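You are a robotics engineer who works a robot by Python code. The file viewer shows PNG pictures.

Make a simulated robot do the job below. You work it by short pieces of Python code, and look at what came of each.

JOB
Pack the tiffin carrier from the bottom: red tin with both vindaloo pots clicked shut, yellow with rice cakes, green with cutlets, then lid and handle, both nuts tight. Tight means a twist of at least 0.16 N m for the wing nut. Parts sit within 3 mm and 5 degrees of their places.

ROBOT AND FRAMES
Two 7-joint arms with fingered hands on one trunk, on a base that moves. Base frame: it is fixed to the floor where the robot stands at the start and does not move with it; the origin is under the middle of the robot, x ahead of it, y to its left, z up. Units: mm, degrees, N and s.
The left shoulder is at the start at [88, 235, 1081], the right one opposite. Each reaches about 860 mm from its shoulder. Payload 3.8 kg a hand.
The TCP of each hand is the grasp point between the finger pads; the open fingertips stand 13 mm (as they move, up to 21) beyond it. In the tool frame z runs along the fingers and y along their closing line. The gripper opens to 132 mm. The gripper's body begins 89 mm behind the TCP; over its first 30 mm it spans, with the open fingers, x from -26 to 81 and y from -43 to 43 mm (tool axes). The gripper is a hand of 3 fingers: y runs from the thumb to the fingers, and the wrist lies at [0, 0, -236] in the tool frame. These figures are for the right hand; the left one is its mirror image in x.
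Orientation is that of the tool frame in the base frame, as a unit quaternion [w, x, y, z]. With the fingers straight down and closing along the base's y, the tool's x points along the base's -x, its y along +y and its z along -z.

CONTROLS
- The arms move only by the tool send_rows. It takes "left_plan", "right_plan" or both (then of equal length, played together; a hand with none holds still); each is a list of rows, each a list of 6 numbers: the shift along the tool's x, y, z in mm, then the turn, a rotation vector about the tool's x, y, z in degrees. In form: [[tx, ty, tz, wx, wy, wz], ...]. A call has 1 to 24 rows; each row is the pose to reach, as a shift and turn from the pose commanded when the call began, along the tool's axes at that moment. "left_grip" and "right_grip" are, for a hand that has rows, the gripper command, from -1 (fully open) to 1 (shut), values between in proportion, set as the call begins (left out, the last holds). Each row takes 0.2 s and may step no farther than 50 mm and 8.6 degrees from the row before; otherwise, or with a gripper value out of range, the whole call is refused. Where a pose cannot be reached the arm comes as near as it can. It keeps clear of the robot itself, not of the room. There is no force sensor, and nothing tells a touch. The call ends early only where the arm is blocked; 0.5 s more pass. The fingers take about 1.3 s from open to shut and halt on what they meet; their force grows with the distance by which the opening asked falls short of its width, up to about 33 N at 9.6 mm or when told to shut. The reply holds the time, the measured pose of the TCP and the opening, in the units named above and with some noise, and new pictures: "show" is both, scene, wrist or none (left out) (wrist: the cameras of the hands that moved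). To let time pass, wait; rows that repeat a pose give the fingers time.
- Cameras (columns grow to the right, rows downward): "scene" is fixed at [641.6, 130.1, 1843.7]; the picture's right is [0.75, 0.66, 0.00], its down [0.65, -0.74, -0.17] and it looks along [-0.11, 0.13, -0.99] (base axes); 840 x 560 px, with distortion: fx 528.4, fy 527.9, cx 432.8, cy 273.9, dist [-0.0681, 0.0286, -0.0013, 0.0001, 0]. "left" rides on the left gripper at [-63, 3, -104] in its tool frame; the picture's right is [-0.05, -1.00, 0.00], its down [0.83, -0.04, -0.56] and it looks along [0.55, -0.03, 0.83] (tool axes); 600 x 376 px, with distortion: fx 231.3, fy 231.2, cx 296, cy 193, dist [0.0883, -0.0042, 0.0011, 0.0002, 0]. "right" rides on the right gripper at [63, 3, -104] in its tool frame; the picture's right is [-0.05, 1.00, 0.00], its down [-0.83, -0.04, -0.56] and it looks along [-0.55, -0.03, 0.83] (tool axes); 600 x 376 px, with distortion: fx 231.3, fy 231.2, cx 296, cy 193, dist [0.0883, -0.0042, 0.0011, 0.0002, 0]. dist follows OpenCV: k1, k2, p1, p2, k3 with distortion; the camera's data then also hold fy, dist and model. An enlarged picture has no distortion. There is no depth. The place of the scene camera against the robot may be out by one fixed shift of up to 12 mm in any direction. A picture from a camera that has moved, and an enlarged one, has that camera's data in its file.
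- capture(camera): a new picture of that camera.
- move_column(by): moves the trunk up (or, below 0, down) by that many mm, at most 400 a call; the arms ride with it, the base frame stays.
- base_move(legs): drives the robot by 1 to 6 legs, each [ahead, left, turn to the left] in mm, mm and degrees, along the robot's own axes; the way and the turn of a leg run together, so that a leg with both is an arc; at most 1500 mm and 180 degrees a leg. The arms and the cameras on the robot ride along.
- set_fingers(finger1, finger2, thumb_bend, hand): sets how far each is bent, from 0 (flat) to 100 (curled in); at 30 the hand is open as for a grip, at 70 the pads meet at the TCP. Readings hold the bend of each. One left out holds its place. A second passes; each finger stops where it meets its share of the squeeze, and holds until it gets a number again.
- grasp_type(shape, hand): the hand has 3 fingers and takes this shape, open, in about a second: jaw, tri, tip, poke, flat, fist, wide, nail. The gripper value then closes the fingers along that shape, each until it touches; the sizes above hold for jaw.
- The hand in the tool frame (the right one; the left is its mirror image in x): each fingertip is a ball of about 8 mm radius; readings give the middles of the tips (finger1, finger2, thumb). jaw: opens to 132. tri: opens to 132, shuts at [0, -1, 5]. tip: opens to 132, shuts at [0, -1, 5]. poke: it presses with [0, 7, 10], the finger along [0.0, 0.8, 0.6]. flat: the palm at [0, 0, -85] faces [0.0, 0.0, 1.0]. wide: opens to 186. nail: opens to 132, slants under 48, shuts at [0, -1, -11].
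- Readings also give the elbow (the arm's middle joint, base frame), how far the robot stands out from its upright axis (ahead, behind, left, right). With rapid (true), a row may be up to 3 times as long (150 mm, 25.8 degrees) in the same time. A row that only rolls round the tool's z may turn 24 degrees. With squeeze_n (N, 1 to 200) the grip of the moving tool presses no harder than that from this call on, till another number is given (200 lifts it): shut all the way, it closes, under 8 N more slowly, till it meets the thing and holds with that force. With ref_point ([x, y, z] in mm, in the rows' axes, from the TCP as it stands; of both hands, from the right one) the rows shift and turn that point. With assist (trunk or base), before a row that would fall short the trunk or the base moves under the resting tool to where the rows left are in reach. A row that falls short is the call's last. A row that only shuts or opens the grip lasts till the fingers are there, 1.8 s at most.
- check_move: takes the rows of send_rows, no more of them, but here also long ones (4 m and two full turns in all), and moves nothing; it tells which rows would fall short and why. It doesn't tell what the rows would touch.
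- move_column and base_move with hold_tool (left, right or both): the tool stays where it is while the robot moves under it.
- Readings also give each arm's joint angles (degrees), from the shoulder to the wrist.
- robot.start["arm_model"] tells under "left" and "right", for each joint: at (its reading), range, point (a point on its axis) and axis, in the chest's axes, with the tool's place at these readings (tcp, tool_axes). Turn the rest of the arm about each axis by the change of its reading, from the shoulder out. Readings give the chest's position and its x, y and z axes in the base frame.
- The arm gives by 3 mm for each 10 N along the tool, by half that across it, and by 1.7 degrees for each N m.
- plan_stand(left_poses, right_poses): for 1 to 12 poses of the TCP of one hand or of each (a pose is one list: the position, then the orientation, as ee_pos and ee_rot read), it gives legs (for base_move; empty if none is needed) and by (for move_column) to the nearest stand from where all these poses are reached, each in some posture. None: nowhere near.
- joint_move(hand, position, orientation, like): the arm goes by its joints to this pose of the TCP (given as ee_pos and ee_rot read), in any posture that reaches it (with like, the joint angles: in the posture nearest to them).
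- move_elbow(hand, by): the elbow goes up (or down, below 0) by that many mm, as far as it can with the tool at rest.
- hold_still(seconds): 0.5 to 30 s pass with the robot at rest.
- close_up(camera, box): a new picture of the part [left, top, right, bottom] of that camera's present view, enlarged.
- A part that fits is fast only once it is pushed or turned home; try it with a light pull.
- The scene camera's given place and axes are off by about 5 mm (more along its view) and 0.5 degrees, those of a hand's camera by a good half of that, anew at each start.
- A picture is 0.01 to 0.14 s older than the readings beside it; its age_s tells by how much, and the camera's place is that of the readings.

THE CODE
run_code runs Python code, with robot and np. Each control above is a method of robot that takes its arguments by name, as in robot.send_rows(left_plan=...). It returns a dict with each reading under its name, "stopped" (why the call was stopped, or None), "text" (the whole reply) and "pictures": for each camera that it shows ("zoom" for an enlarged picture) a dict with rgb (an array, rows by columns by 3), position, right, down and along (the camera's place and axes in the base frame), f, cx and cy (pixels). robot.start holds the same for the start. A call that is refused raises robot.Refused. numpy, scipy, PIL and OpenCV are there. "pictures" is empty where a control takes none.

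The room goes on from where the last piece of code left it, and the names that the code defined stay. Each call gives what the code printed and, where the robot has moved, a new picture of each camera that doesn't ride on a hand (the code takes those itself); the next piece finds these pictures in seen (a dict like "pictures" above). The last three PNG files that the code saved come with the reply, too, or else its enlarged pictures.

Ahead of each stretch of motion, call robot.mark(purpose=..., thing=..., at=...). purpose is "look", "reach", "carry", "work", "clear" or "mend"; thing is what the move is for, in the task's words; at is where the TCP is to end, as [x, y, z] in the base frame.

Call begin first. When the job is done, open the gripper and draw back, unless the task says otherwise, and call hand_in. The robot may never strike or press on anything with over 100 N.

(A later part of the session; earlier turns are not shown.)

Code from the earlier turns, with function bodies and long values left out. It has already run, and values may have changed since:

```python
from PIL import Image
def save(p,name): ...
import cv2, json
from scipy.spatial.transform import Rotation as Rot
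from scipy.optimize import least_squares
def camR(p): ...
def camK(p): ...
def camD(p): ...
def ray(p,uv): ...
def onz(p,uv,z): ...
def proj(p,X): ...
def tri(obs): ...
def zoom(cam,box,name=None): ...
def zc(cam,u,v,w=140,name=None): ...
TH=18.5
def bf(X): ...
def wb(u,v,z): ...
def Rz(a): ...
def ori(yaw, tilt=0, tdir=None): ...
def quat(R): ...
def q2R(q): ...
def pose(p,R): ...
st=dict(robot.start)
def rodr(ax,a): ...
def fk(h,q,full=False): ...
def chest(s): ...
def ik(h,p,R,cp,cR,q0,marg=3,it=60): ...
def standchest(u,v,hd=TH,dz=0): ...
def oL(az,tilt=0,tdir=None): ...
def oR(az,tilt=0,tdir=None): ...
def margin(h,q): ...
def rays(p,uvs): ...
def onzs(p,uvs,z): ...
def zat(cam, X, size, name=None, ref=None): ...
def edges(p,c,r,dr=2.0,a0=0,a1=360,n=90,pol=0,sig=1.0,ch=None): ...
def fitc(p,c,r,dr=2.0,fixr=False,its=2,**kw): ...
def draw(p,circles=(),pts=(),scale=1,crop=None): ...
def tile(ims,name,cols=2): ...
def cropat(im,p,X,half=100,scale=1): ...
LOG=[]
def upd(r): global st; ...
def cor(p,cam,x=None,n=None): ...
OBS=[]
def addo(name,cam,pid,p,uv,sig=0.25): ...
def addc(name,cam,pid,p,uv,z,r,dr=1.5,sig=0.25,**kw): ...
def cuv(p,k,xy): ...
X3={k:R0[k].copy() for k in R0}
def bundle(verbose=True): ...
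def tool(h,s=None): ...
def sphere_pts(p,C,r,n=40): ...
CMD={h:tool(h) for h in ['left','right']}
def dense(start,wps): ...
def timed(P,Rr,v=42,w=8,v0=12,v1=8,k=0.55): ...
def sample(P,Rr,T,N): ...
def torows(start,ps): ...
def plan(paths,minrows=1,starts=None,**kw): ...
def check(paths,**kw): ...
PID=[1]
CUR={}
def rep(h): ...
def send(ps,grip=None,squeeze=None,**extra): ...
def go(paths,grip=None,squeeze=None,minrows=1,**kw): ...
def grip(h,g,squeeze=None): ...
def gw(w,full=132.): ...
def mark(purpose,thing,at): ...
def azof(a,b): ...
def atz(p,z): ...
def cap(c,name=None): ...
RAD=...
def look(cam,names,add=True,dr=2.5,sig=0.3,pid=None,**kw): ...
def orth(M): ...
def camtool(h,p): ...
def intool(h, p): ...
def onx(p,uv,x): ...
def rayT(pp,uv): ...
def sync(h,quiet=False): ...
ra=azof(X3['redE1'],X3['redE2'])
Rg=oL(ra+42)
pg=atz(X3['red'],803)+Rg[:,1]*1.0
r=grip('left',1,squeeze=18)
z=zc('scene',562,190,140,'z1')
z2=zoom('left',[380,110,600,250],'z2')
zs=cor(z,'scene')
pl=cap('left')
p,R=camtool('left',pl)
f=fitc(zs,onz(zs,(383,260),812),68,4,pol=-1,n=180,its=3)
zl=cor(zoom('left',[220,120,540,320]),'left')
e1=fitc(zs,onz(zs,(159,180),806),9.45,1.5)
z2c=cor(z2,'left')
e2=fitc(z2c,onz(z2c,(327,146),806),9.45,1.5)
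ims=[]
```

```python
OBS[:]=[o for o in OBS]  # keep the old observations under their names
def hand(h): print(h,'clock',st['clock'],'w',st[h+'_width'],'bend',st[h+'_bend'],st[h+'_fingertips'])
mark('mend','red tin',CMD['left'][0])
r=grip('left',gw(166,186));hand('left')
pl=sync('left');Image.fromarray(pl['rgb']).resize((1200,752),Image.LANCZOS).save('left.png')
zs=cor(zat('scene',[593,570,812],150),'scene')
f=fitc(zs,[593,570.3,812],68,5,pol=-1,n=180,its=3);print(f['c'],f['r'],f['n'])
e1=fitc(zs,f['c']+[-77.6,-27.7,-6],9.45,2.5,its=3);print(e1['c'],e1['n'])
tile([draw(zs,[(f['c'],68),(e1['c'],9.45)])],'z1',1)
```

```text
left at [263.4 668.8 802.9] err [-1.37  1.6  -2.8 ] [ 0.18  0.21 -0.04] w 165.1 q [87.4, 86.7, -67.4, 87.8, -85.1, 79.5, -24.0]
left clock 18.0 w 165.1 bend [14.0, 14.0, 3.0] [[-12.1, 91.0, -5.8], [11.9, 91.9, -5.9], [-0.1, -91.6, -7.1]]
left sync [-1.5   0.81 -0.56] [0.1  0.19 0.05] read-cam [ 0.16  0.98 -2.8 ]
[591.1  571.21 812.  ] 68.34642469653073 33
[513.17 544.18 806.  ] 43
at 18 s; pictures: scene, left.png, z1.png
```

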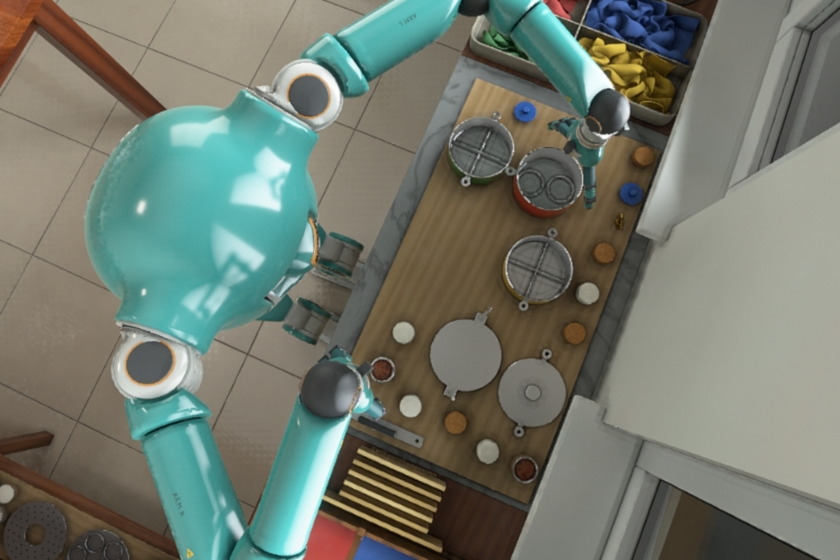

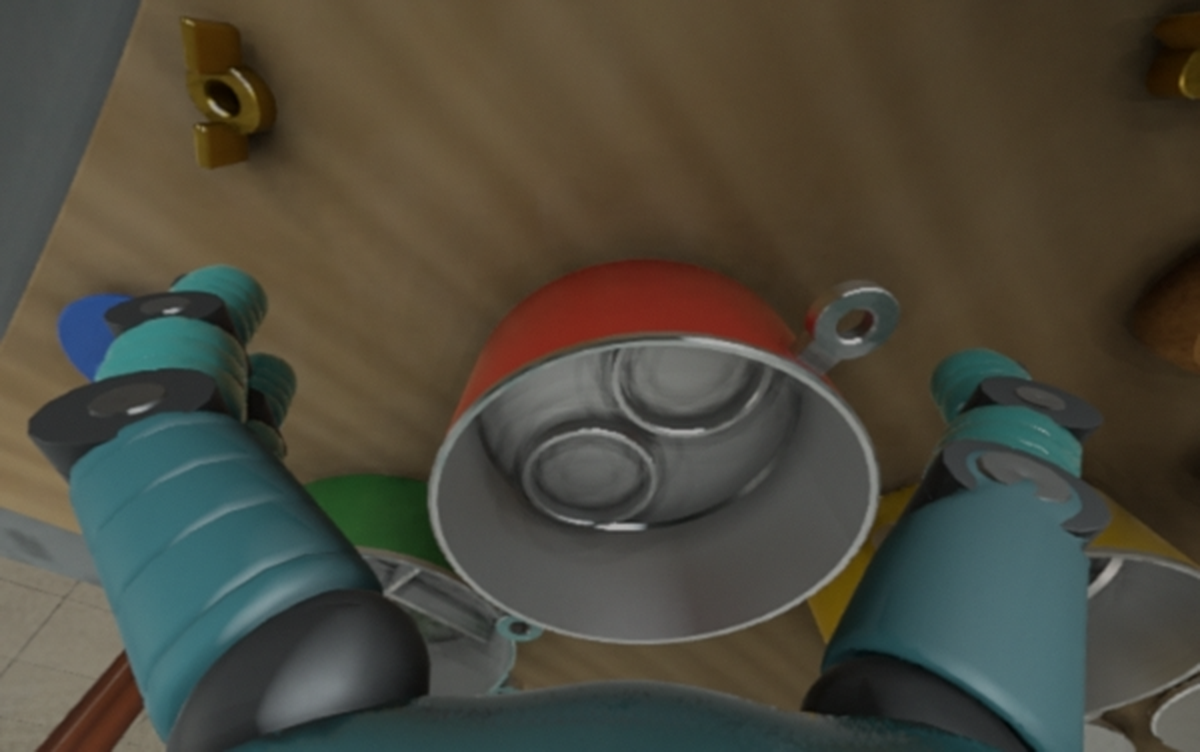

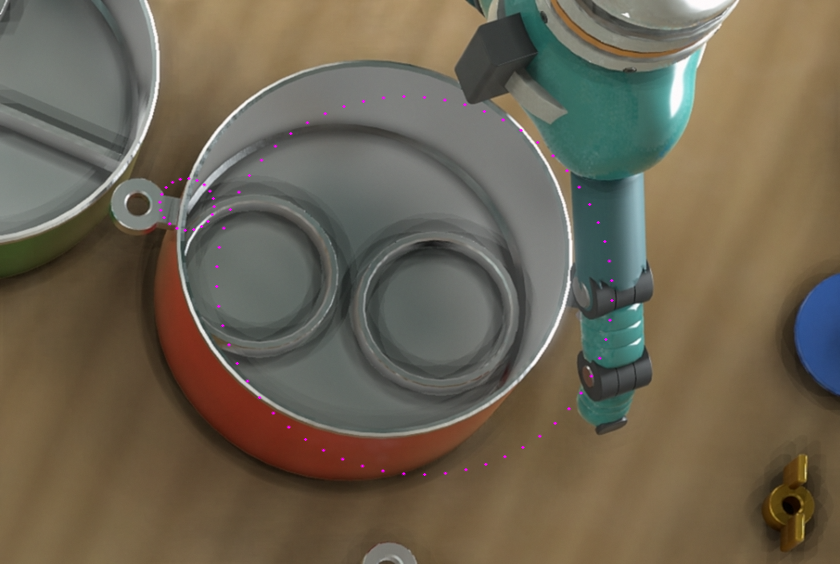

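```python
f=fitc(zs,onz(zs,(375,248),812),68,3,pol=-1,n=180,its=3);print(f['c'],f['r'],f['n'])
e1=fitc(zs,onz(zs,(138,205),806),9.45,1.5,its=3);print(e1['c'],e1['n'])
ra=azof(e1['c'],f['c']);print('ra',ra)
X3['red2']=f['c'].copy();X3['red2E1']=e1['c'].copy();X3['red2E2']=atz(2*f['c']-e1['c'],806)
for k in ['red2E1','red2E2']: RAD[k]=(9.45,0)
RAD['red2']=(68,0)
chk=[];o=look('left',['red2','red2E1','red2E2'],add=False,dr=3);tile(chk,'z1',3)
p,R=camtool('left',CUR['left']);print(p,[R.T@(v['c']-p) for v in o.values()])
print(fitc(cor(zat('scene',X3['grE1'],60),'scene'),X3['grE1'],9.45,1.5,pol=-1)['c'],X3['grE1'])
```

```text
[572.34 572.77 812.  ] 68.15809337839097 153
[500.27 533.09 806.  ] 75
ra 10.33670012779315
red2 d [-0.75 -1.96] r 68.44 64 0.15
red2E1 d [-1.45 -1.81] r 9.64 57 0.12
red2E2 d [ 0.55 -1.29] r 9.32 64 0.14
[585.04 629.42 805.7 ] [array([ 57.51, -17.57,  -6.31]), array([128.07,  25.8 ,  -0.28]), array([-14.05, -61.06,  -0.34])]
[443.24 459.27 789.89] [443.24 459.28 789.89]
at 18 s; pictures: z1.png
```

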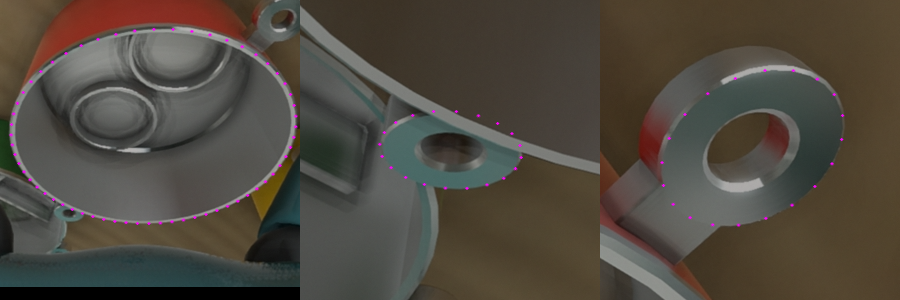

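```python
OFF={'left':np.array([0.85,-1.12,1.67]),'right':np.array([-1.95,-2.43,-1.56])}
RES={'left':[np.array(v) for v in [(.6,-.3,.9),(1.94,-.3,-.44),(2.25,-2.05,2.1),(.95,-.8,.8)]],'right':[np.array(v) for v in [(-.3,.15,.4),(-1.7,-2.55,-1.45)]]}
PICS=[];STOP={}
def reoff(h):
    o=np.mean(RES[h][-12:],axis=0);CMD[h]=(CMD[h][0]+o-OFF[h],CMD[h][1]);OFF[h]=o
def sync(h,use=True):
    p=cap(h);pc,Rc=camtool(h,p);pr_,Rr_=tool(h);e=(pc+pr_)/2-CMD[h][0]
    er=np.degrees((Rot.from_matrix(Rc@CMD[h][1].T).as_rotvec()+Rot.from_matrix(Rr_@CMD[h][1].T).as_rotvec())/2)
    print(h,'cam',pc-CMD[h][0],'read',pr_-CMD[h][0],'rot',er)
    STOP[h[0]+str(PID[0])]=dict(h=h,chain=(CMD[h][0]-OFF[h],CMD[h][1].copy()),read=(pr_,Rr_),cam=(pc,Rc),free=use)
    if use:
        RES[h].append(e+OFF[h]);reoff(h);CMD[h]=(CMD[h][0],Rot.from_rotvec(np.radians(er*0.25)).as_matrix()@CMD[h][1])
    PICS.append((h,PID[0],p));return p
reoff('left');reoff('right');print(OFF,CMD['left'][0])
Rg=oL(ra+42);pg=atz(X3['red2'],803.5)+Rg[:,1]*1.0
mark('mend','red tin',pg)
go({'left':[(pg,Rg)]},grip={'left':gw(161,186)});hand('left');pl=sync('left')
chk=[];o=look('left',['red2','red2E1','red2E2'],add=False,dr=3);tile(chk,'z1',3)
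p,R=camtool('left',CUR['left']);print(p,[R.T@(v['c']-p) for v in o.values()])
Image.fromarray(pl['rgb']).resize((1200,752),Image.LANCZOS).save('left.png')
```

```text
{'left': array([ 1.44, -0.86,  0.84]), 'right': array([-1.  , -1.2 , -0.52])} [585.65 629.88 804.31]
left at [233.  620.9 804. ] err [0.2 2.2 0.5] [-0.04  0.25  0.2 ] w 160.2 q [87.0, 88.1, -67.0, 100.0, -86.8, 78.9, -1.8]
left clock 19.4 w 160.2 bend [16.0, 16.0, 7.0] [[-11.2, 89.0, -3.4], [12.6, 89.2, -4.1], [-0.2, -90.2, -4.5]]
left cam [0.15 1.41 1.2 ] read [0.2 2.2 0.5] rot [0.01 0.23 0.27]
red2 d [0.12 0.09] r 68.55 67 0.16
red2E1 d [-0.37 -0.47] r 9.57 65 0.11
red2E2 d [0.76 0.15] r 9.48 70 0.1
[571.55 574.51 804.7 ] [array([ 1.27, -1.37, -7.3 ]), array([62.77, 54.3 , -1.09]), array([-59.81, -57.39,  -1.52])]
at 19 s; pictures: scene, z1.png, left.png
```

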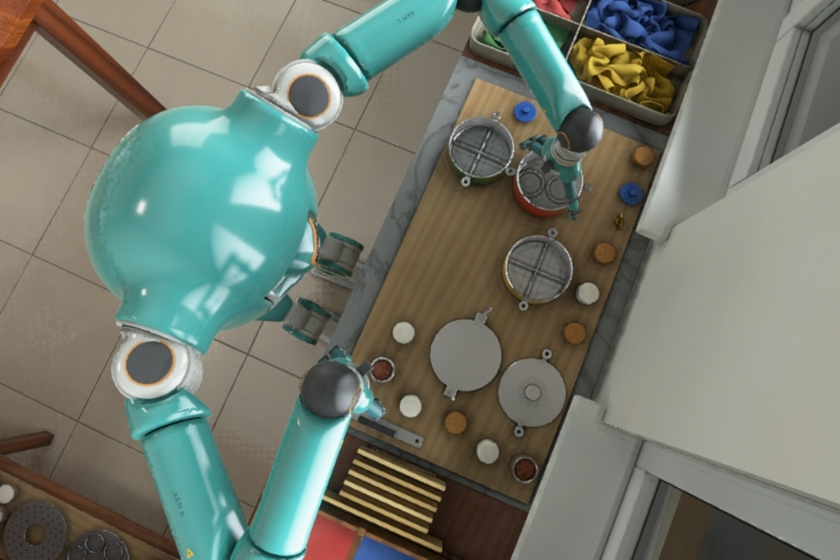

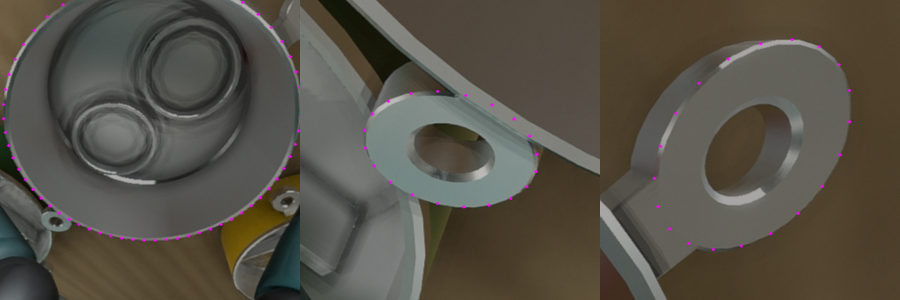

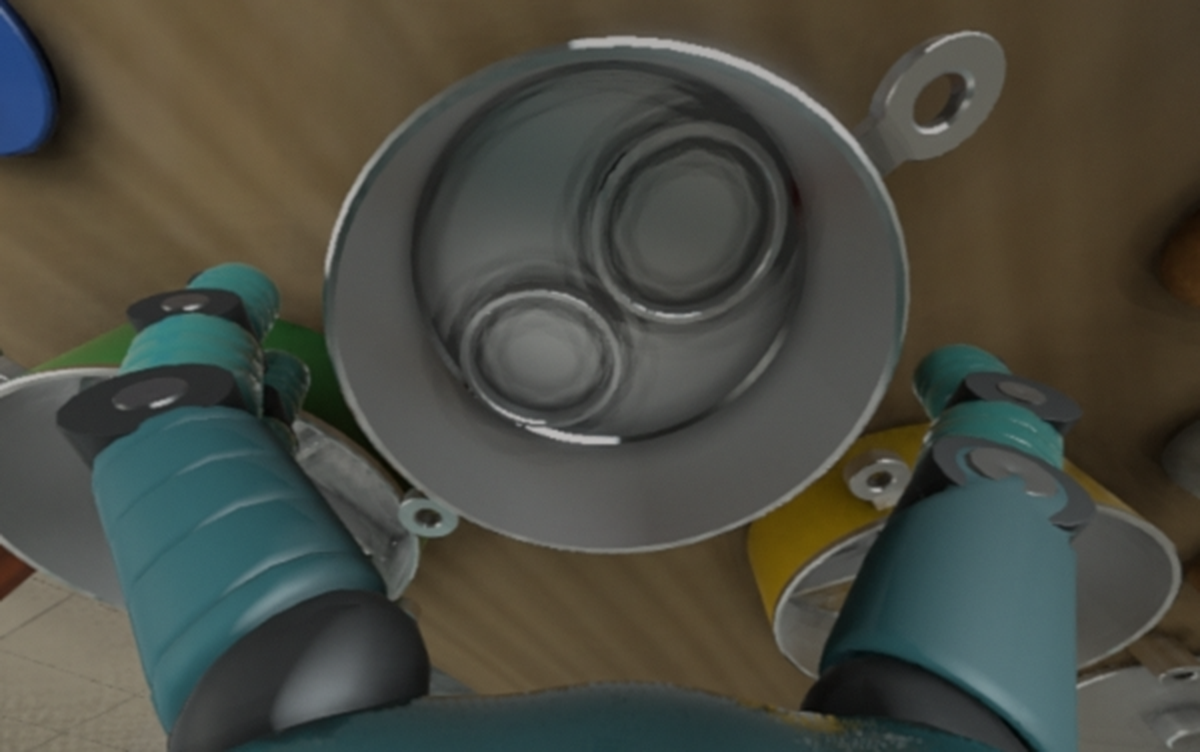

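```python
r=grip('left',gw(129,186),squeeze=200);hand('left');pl=sync('left',False)
chk=[];o=look('left',['red2','red2E1','red2E2'],add=False,dr=4);tile(chk,'z1',3)
p,R=camtool('left',CUR['left']);print(p,[R.T@(v['c']-p) for v in o.values()])
Image.fromarray(pl['rgb']).resize((1200,752),Image.LANCZOS).save('left.png')
```

```text
left at [231.4 621.  804. ] err [-1.33  1.44  0.33] [-0.   -0.06  0.29] w 128.0 q [87.0, 88.2, -66.9, 100.1, -86.6, 78.7, -2.0]
left clock 20.7 w 128.0 bend [32.0, 31.0, 31.0] [[-12.0, 71.2, 4.9], [12.4, 71.7, 4.1], [0.3, -76.4, 2.6]]
left cam [0.4  0.76 1.99] read [-1.33  1.44  0.33] rot [-0.03 -0.06  0.23]
red2 d [ 0.46 -0.78] r 68.69 63 0.15
red2E1 d [-0.17 -1.41] r 9.59 66 0.11
red2E2 d [-0.46 -1.28] r 11.13 50 0.18
[571.83 574.22 805.66] [array([ 1.81, -1.65, -6.34]), array([63.5 , 54.06, -0.31]), array([-58.33, -56.25,  -0.36])]
at 21 s; pictures: scene, z1.png, left.png
```

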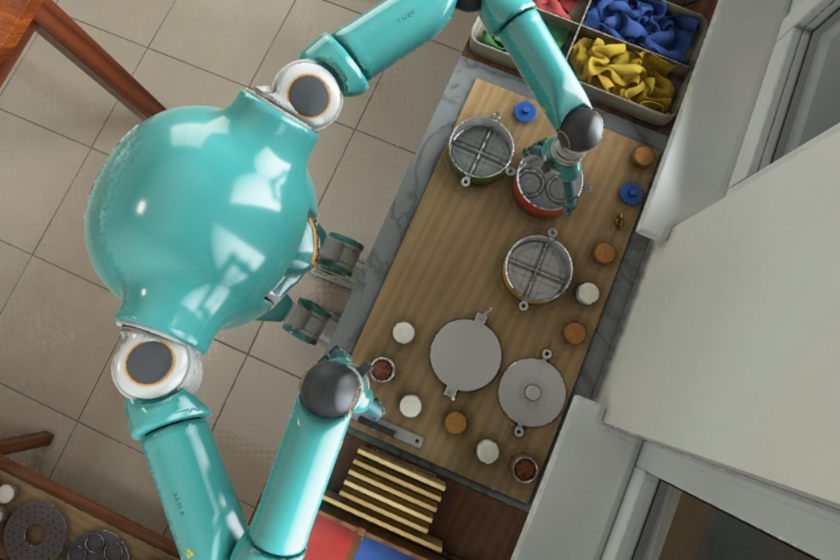

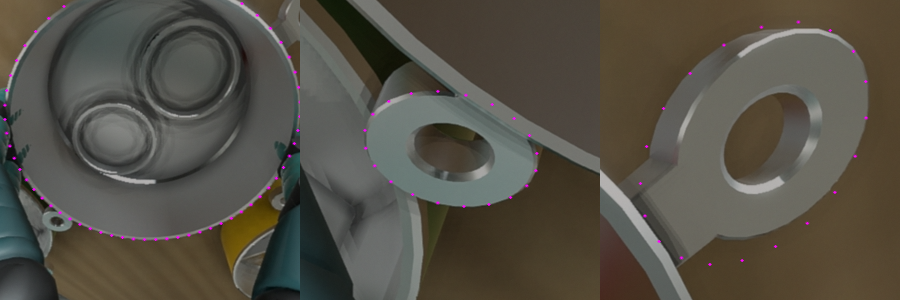

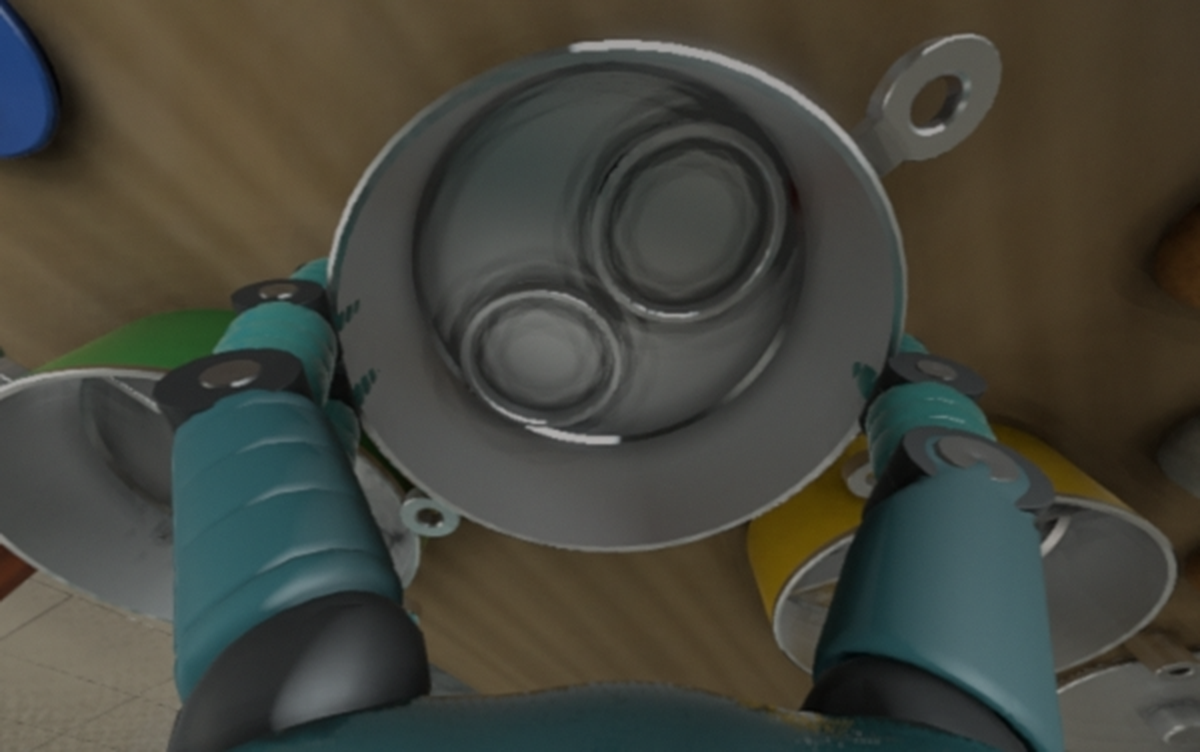

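```python
mark('carry','red tin',atz(X3['base'],810))
go({'left':[(CMD['left'][0]+[0,0,20],CMD['left'][1])]});hand('left');pl=sync('left')
Image.fromarray(pl['rgb']).resize((1200,752),Image.LANCZOS).save('left.png')
# general tool-frame fit of a set of circles of one rigid part, from the hand camera
def edges3(p,c,Rm,r,dr,**kw):
    # circle with axes Rm (columns), centre c: reuse edges() by moving the camera into the circle's frame
    q=dict(p);q['position']=Rm.T@(np.array(p['position'])-c);q['right'],q['down'],q['along']=(Rm.T@camR(p)).T
    return edges(q,np.zeros(3),r,dr,**kw)
def fitpart(circs,c,Rm,its=3,dr=2.0,free=(1,1,1,1,1,1),prior=(3,3,3,2,2,2),verbose=True):
    # circs: list of (picture, local centre, radius, kwargs); part frame: z up, x along the ears
    c0_=np.array(c,float);R0_=Rm.copy();x=np.zeros(6);fr=np.array(free,float)
    def ps(x): return c0_+x[:3]*fr[:3],R0_@Rot.from_rotvec(np.radians(x[3:]*fr[3:])).as_matrix()
    for it in range(its):
        c,Rm=ps(x);data=[]
        for p,lc,r,kw in circs:
            kw=dict(kw);w=kw.pop('w',1);d=min(dr,kw.pop('dr',9))
            E=edges3(p,c+Rm@np.array(lc,float),Rm,r,d,**kw)
            if len(E): data.append((np.array(p['position']),rays(p,E)@camR(p).T,np.array(lc,float),r,w))
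        def res(x):
            c,Rm=ps(x);out=[]
            for o,D,lc,r,w in data:
                ol=Rm.T@(o-c)-lc;Dl=D@Rm;X=ol+Dl*(-ol[2]/Dl[:,2])[:,None];out.append((np.hypot(X[:,0],X[:,1])-r)*w)
            return out
        f=lambda x:np.r_[np.concatenate(res(x)),0.15*x/np.array(prior)]
        x=least_squares(f,x,loss='soft_l1',f_scale=0.2).x;x=least_squares(f,x,loss='cauchy',f_scale=0.12).x;dr=max(0.7,dr*0.55)
    if verbose: print('  fit',[(len(e),int((abs(e)<0.3).sum()),round(float(np.median(e)),2)) for e in res(x)])
    return ps(x)
def drawpart(p,circs,c,Rm,col=(255,0,255)):
    im=np.ascontiguousarray(p['rgb']).copy();A=np.radians(np.arange(0,360,10))
    for pp,lc,r,kw in circs:
        for q in proj(p,c+(np.array(lc,float)+np.c_[r*np.cos(A),r*np.sin(A),0*A])@Rm.T):
            if abs(q).max()<1e4: cv2.circle(im,(int(round(q[0]*16)),int(round(q[1]*16))),16,col,-1,cv2.LINE_AA,4)
    return im
def ztool(h,Xt,size):
    p0=cap(h);pt=intool(h,p0);return intool(h,zat(h,Xt,size,ref=pt))
def tinfit(h,c,Rm,show='z1',dr=2.0):
    # part origin: middle of the ear tops
    za=ztool(h,c+Rm@[82,0,0],30);zb=ztool(h,c+Rm@[-82,0,0],30);zr=ztool(h,c+Rm@[0,0,6],190)
    circs=[(za,(82,0,0),9.4,dict(a0=-140,a1=140,n=60)),(zb,(-82,0,0),9.4,dict(a0=40,a1=320,n=60)),(za,(82,0,0),4.6,dict(n=40,dr=1.0,w=.5)),(zb,(-82,0,0),4.6,dict(n=40,dr=1.0,w=.5)),(zr,(0,0,6),67.9,dict(n=160,w=.7))]
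    c,Rm=fitpart(circs,c,Rm,dr=dr)
    if show: tile([drawpart(z,circs,c,Rm) for z in (za,zb,zr)],show,3)
    print('  in tool',c,'up',Rm[:,2].round(4).tolist(),'ear az',np.degrees(np.arctan2(Rm[1,0],Rm[0,0])).round(2))
    return c,Rm
def partR(a): return np.array([[np.cos(np.radians(a)),np.sin(np.radians(a)),0],[np.sin(np.radians(a)),-np.cos(np.radians(a)),0],[0,0,-1.]])
ct,Rt=tinfit('left',np.array([1.5,-1.5,-1.5]),partR(42.3),dr=3)
```

```text
left at [231.7 618.7 822.4] err [-0.33 -0.66 -1.27] [-0.   -0.06  0.13] w 128.3 q [88.4, 89.0, -65.8, 100.6, -85.5, 81.1, -1.9]
left clock 21.7 w 128.3 bend [32.0, 31.0, 30.0] [[-12.7, 71.1, 4.3], [12.4, 71.7, 4.1], [-0.1, -76.0, 3.7]]
left cam [-0.08  0.48  1.05] read [-0.33 -0.66 -1.27] rot [-0.06 -0.06  0.11]
  fit [(48, 19, 0.03), (50, 24, 0.02), (31, 20, 0.0), (34, 23, -0.0), (79, 43, -0.0)]
  in tool [ 1.58 -2.69 -1.23] up [-0.0033, -0.024, -0.9997] ear az 42.41
at 22 s; pictures: scene, left.png, z1.png
```

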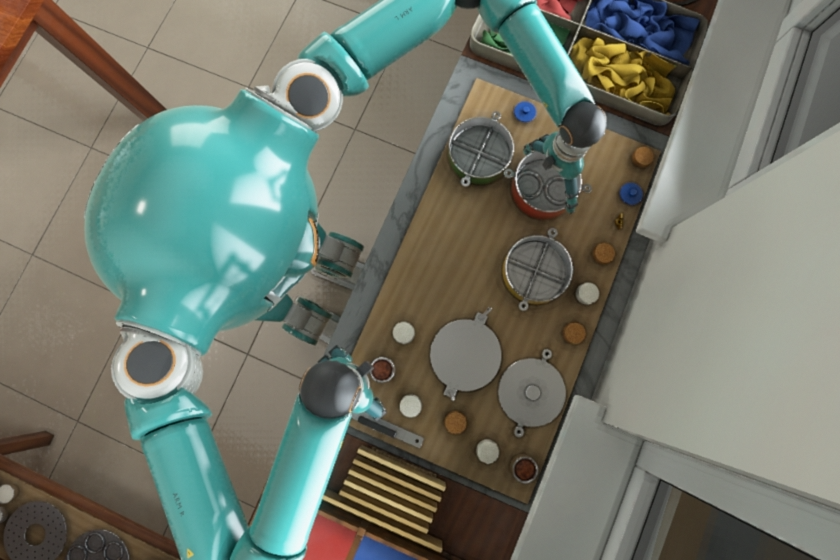

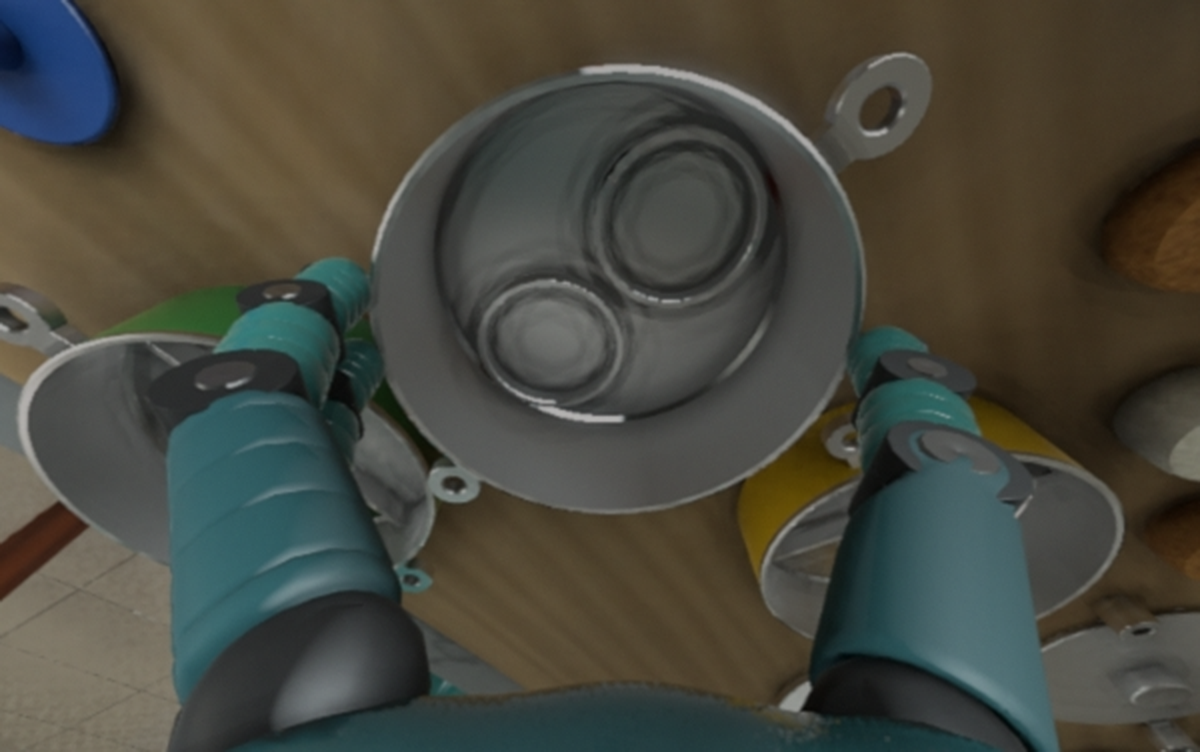

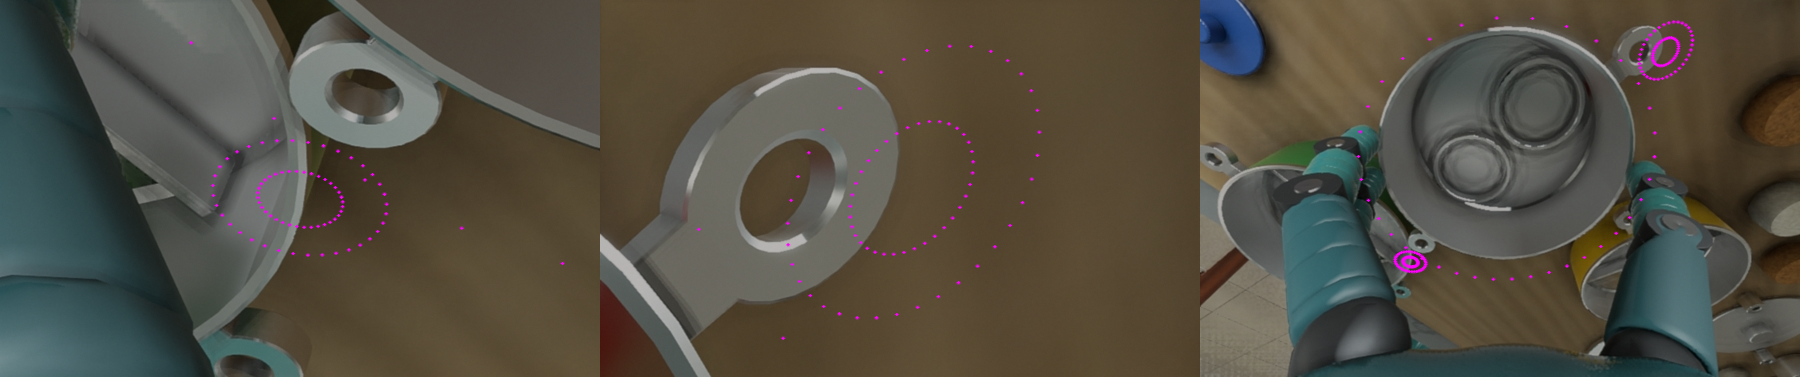

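```python
ct,Rt=tinfit('left',np.array([1.5,-1.5,18]),partR(42.3),dr=3)
print(CMD['left'][0]+CMD['left'][1]@ct)
zs=cor(zat('scene',X3['red2'],150),'scene');f=fitc(zs,X3['red2'],68,3,pol=-1,n=180,its=3);print(f['c'],f['r'],f['n'],X3['red2'])
save(zs,'z2.png')
```

```text
fit [(39, 15, -0.12), (59, 52, -0.01), (21, 15, 0.04), (37, 30, -0.2), (91, 72, 0.06)]
  in tool [ 3.95 -2.86 18.68] up [0.0165, 0.008, -0.9998] ear az 41.39
[572.8  568.77 804.98]
[572.33 567.93 812.  ] 68.14699477416345 100 [572.34 572.77 812.  ]
at 22 s; pictures: z1.png, z2.png
```

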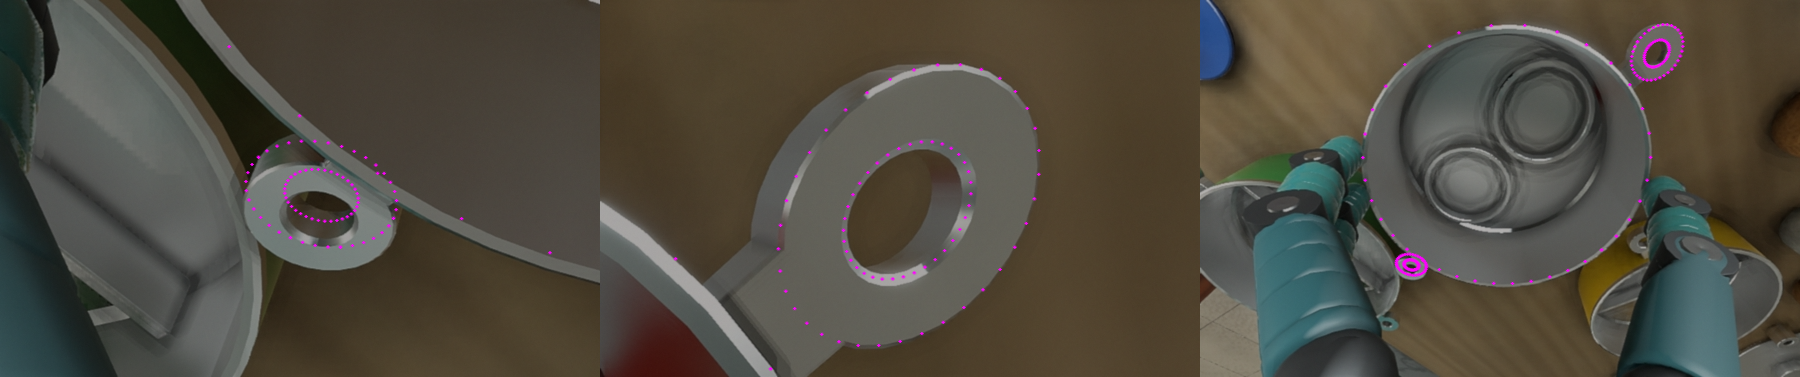

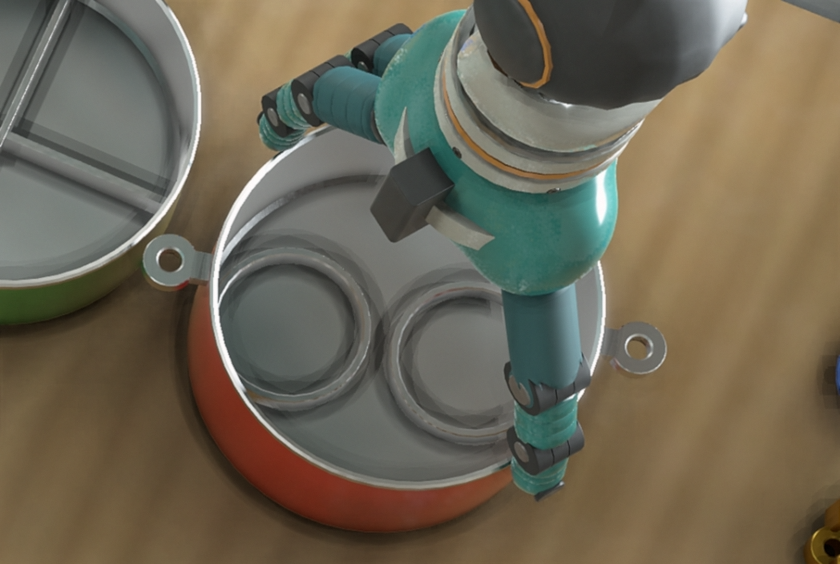

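```python
e1=fitc(zs,onz(zs,(168,259),806),9.45,1.5,its=3);e2=fitc(zs,onz(zs,(639,347),806),9.45,1.5,its=3);ra=azof(e1['c'],e2['c']);print(ra,e1['c'],e2['c'])
X3['red2']=f['c'].copy()
Rg=oL(ra+42);pg=atz(X3['red2'],801)+Rg[:,1]*0.5
mark('mend','red tin',pg)
ps=[(CMD['left'][0]*.4+atz(pg,824)*.6,Rg),(atz(pg,821),Rg),(atz(pg,812),Rg),(atz(pg,804),Rg),(pg,Rg)]
send({'left':ps},grip={'left':gw(152,186)});hand('left');pl=sync('left')
ct,Rt=tinfit('left',np.array([0.3,-0.5,-4.5]),partR(42),dr=2,show='z2')
if np.abs(ct[:2]).max()<2.5:
    r=grip('left',gw(119,186));hand('left');pl=sync('left',False)
    ct,Rt=tinfit('left',ct,Rt,dr=3)
Image.fromarray(pl['rgb']).resize((1200,752),Image.LANCZOS).save('left.png')
```

```text
11.442820643452954 [501.05 526.85 806.  ] [643.65 608.99 806.  ]
left at [230.  613.7 800.6] err [-0.75 -0.59 -0.4 ] [-0.16  0.03 -0.08] w 150.8 q [86.4, 87.7, -66.4, 101.1, -87.3, 78.6, 0.3]
left clock 23.2 w 150.8 bend [21.0, 21.0, 19.0] [[-12.0, 83.4, -1.4], [12.6, 84.1, -1.1], [0.3, -85.0, -1.3]]
left cam [-1.01 -0.67  0.09] read [-0.75 -0.59 -0.4 ] rot [-0.12  0.02 -0.02]
  fit [(37, 21, -0.03), (58, 54, 0.0), (21, 20, 0.13), (35, 29, -0.2), (72, 54, -0.03)]
  in tool [ 0.06 -1.2  -4.95] up [0.0105, -0.0009, -0.9999] ear az 42.26
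left at [230.2 613.4 803.2] err [-0.42 -0.7   2.22] [-0.09 -0.23 -0.01] w 125.0 q [86.5, 87.9, -66.3, 101.1, -87.2, 78.6, 0.2]
left clock 24.5 w 125.0 bend [32.0, 31.0, 32.0] [[-11.6, 72.9, 4.1], [11.9, 73.0, 3.6], [0.2, -73.8, 2.3]]
left cam [1.51 0.6  3.45] read [-0.42 -0.7   2.22] rot [-0.08 -0.25  0.02]
  fit [(59, 50, 0.03), (59, 55, 0.03), (39, 33, -0.03), (38, 29, -0.18), (132, 109, -0.06)]
  in tool [ 1.5  -0.85 -3.54] up [-0.001, -0.0089, -1.0] ear az 41.07
at 24 s; pictures: scene, z2.png, z1.png, left.png
```

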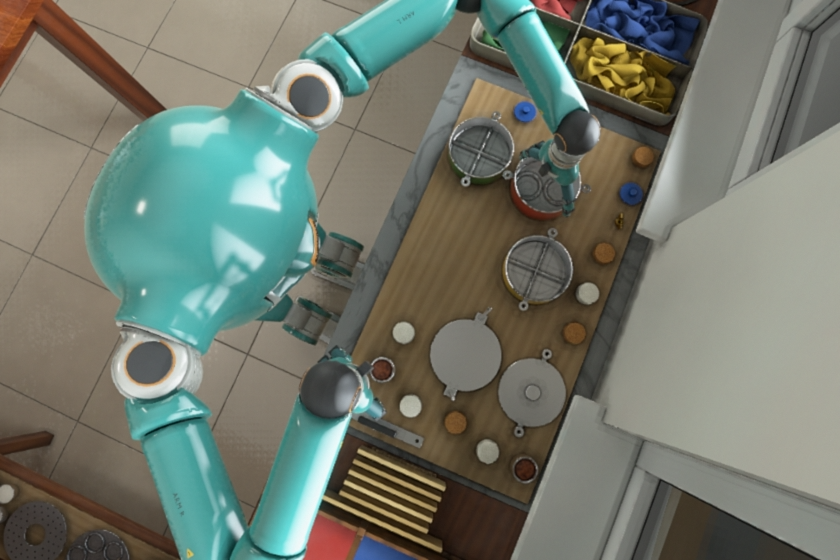

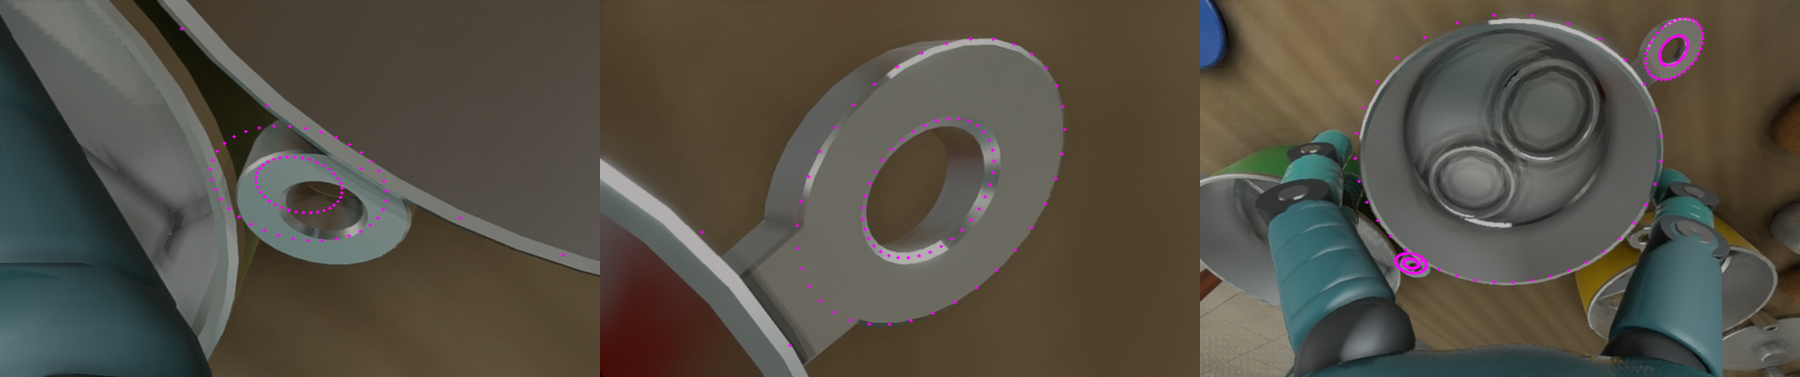

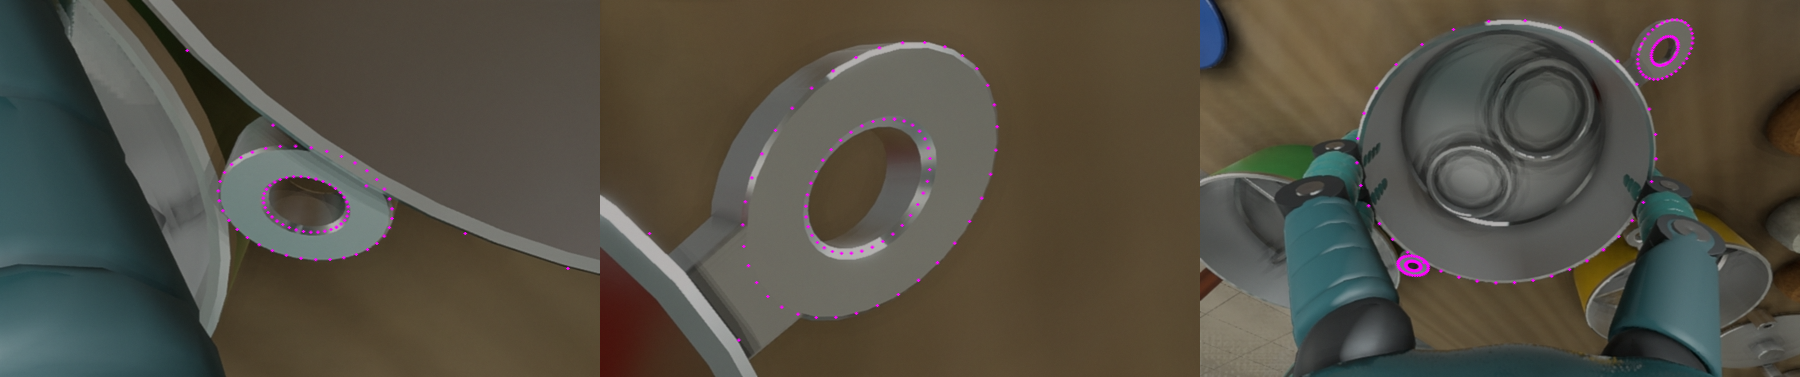

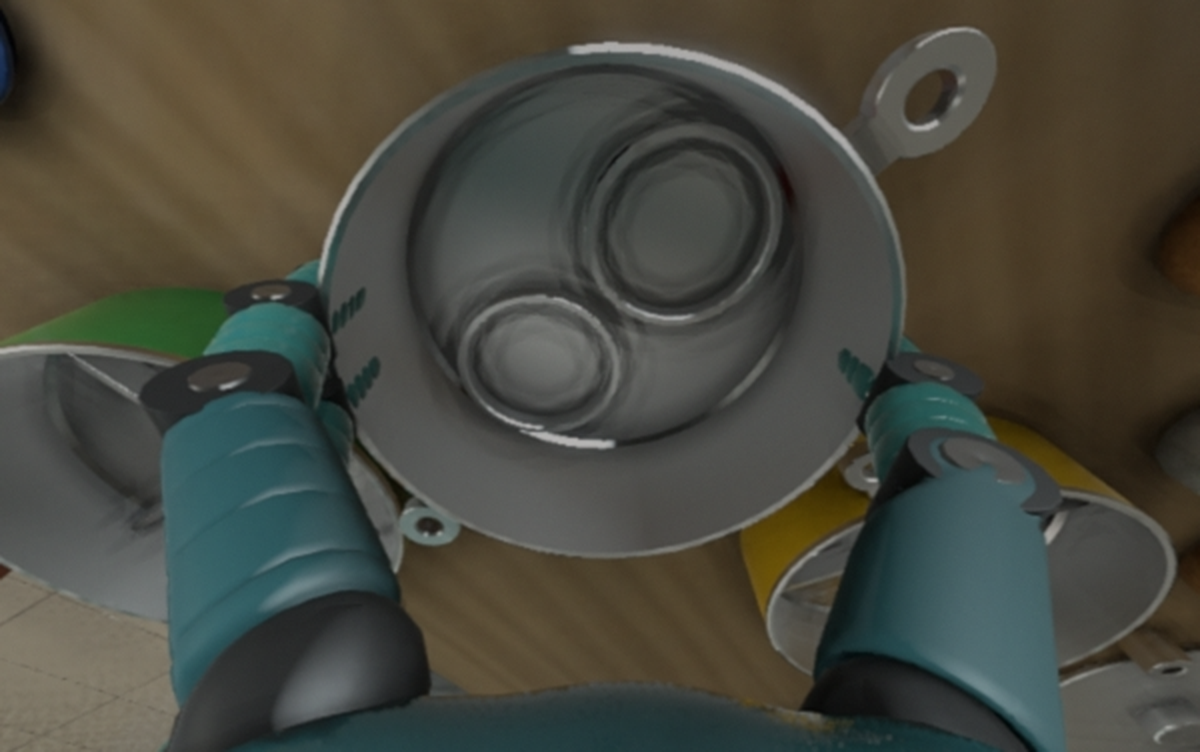

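```python
mark('carry','red tin',atz(X3['base'],810))
go({'left':[(CMD['left'][0]+[0,0,27],CMD['left'][1])]});hand('left');pl=sync('left')
ct,Rt=tinfit('left',ct,Rt,dr=3)
Image.fromarray(pl['rgb']).resize((1200,752),Image.LANCZOS).save('left.png')
```

```text
left at [230.7 615.  827.6] err [-0.42  1.   -0.38] [ 0.03 -0.01 -0.01] w 125.6 q [88.4, 89.0, -64.8, 101.5, -85.5, 81.9, 0.0]
left clock 25.6 w 125.6 bend [31.0, 31.0, 32.0] [[-11.6, 72.9, 4.1], [11.9, 73.0, 3.6], [0.2, -73.8, 2.3]]
left cam [-0.43 -0.96  1.21] read [-0.42  1.   -0.38] rot [-0.01  0.   -0.01]
  fit [(60, 54, 0.02), (60, 54, 0.03), (39, 31, -0.01), (39, 30, -0.2), (132, 100, -0.04)]
  in tool [ 1.56 -1.21 -3.11] up [0.0035, -0.012, -0.9999] ear az 41.03
at 26 s; pictures: scene, z1.png, left.png
```

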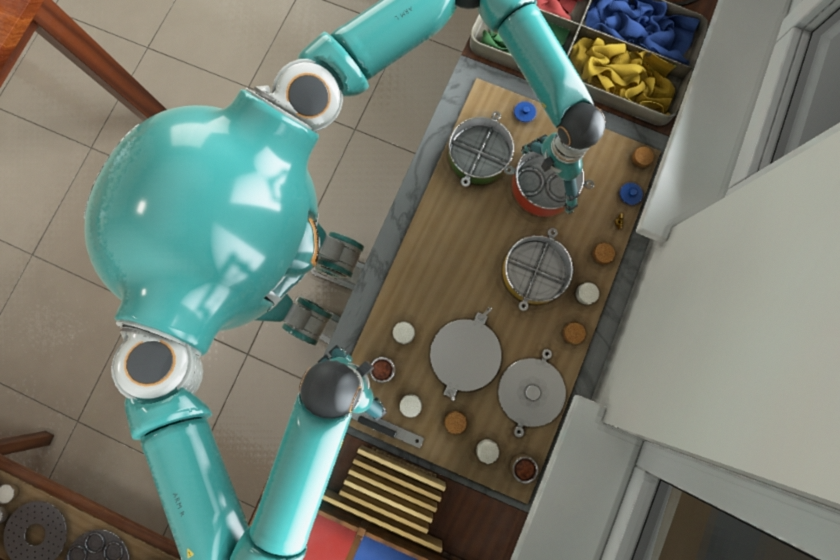

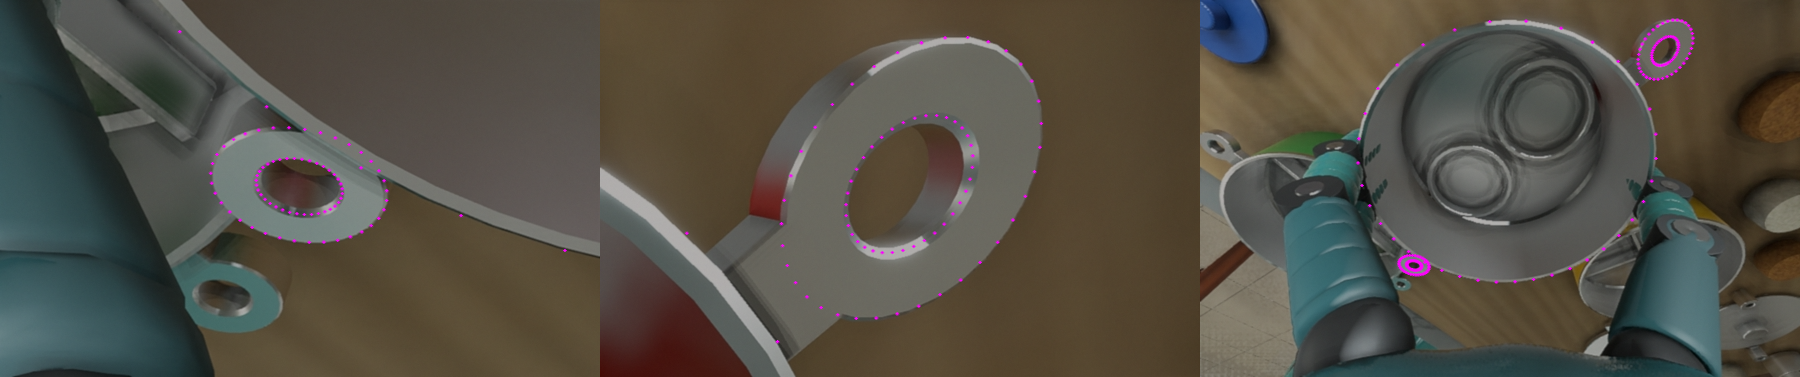

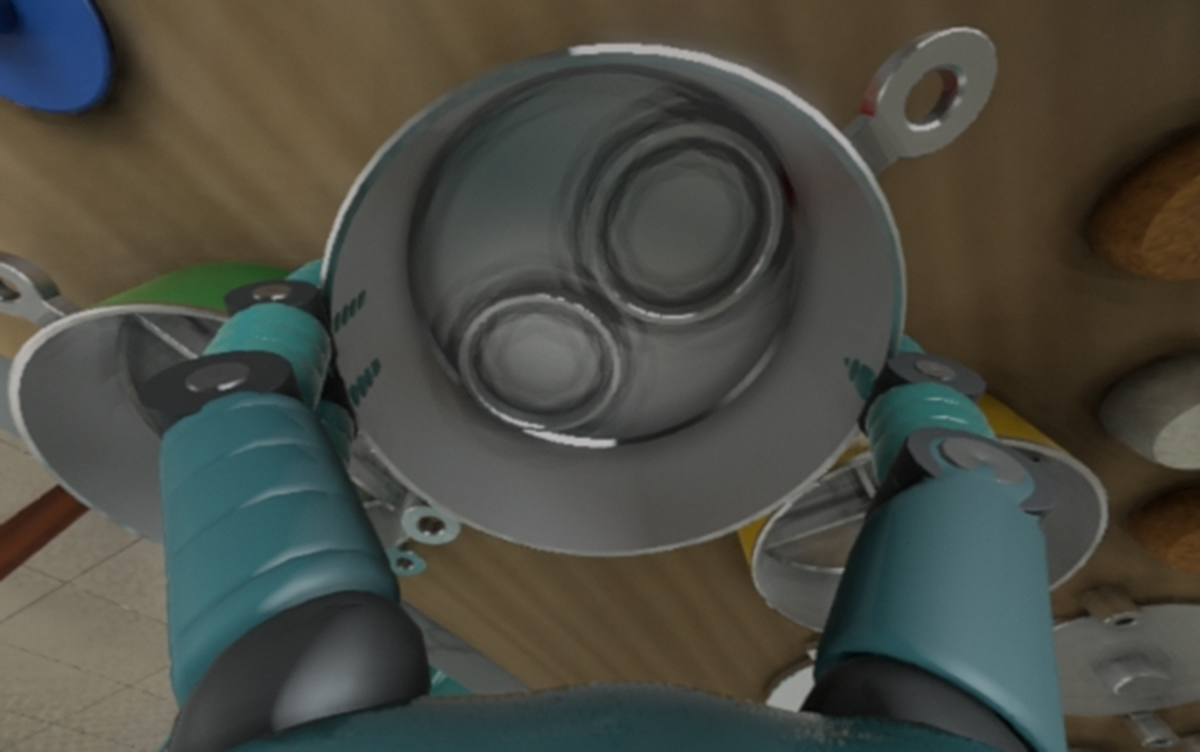

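```python
def toolfor(cw,azw,ct,Rt,level=True):
    # tool pose that puts the part (ct,Rt in tool) at cw with its x along board azimuth azw
    if level: Rt=partR(np.degrees(np.arctan2(Rt[1,0],Rt[0,0])))
    R=Rz(TH+azw)@Rt.T;return np.array(cw)-R@ct,R
ba=azof(X3['rodAt'],X3['rodBt']);BC=(X3['rodAt']+X3['rodBt'])/2
pp,Rp=toolfor(atz(BC,957),ba+180,ct,Rt)
R0_=CMD['left'][1];Rmid=Rot.from_rotvec([0,0,np.radians(20)]).as_matrix()@R0_
path=[(wb(228,590,950),Rmid,60),(wb(215,400,1015),Rot.from_rotvec([0,0,np.radians(-25)]).as_matrix()@Rp,60),(atz(pp,1015),Rp,25),(pp,Rp)]
ps=plan({'left':path},v=40)
for p_,R_ in ps['left']: print(bf(p_).round(),round(np.degrees(np.arctan2(-R_[1,0],-R_[0,0]))-TH))
check({'left':path},v=40)
```

```text
[230. 611. 841.] 56
[230. 606. 870.] 60
[229. 597. 907.] 67
[227. 578. 941.] 74
[225. 547. 964.] 81
[223. 511. 977.] 87
[220. 474. 990.] 93
[ 218.  438. 1002.] 99
[ 215.  400. 1010.] 105
[ 214.  361. 1014.] 111
[ 212.  323. 1015.] 117
[ 211.  284. 1015.] 122
[ 210.  245. 1015.] 127
[209. 223. 994.] 131
[209. 222. 973.] 131
[209. 222. 961.] 131
[209. 222. 954.] 131
17 rows; every row is in reach
left fingertips at the last pose, as now bent (base frame): [[627.0, 135.0, 949.0], [648.0, 122.0, 949.0], [713.0, 254.0, 950.0]]
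at 26 s; pictures: scene
```

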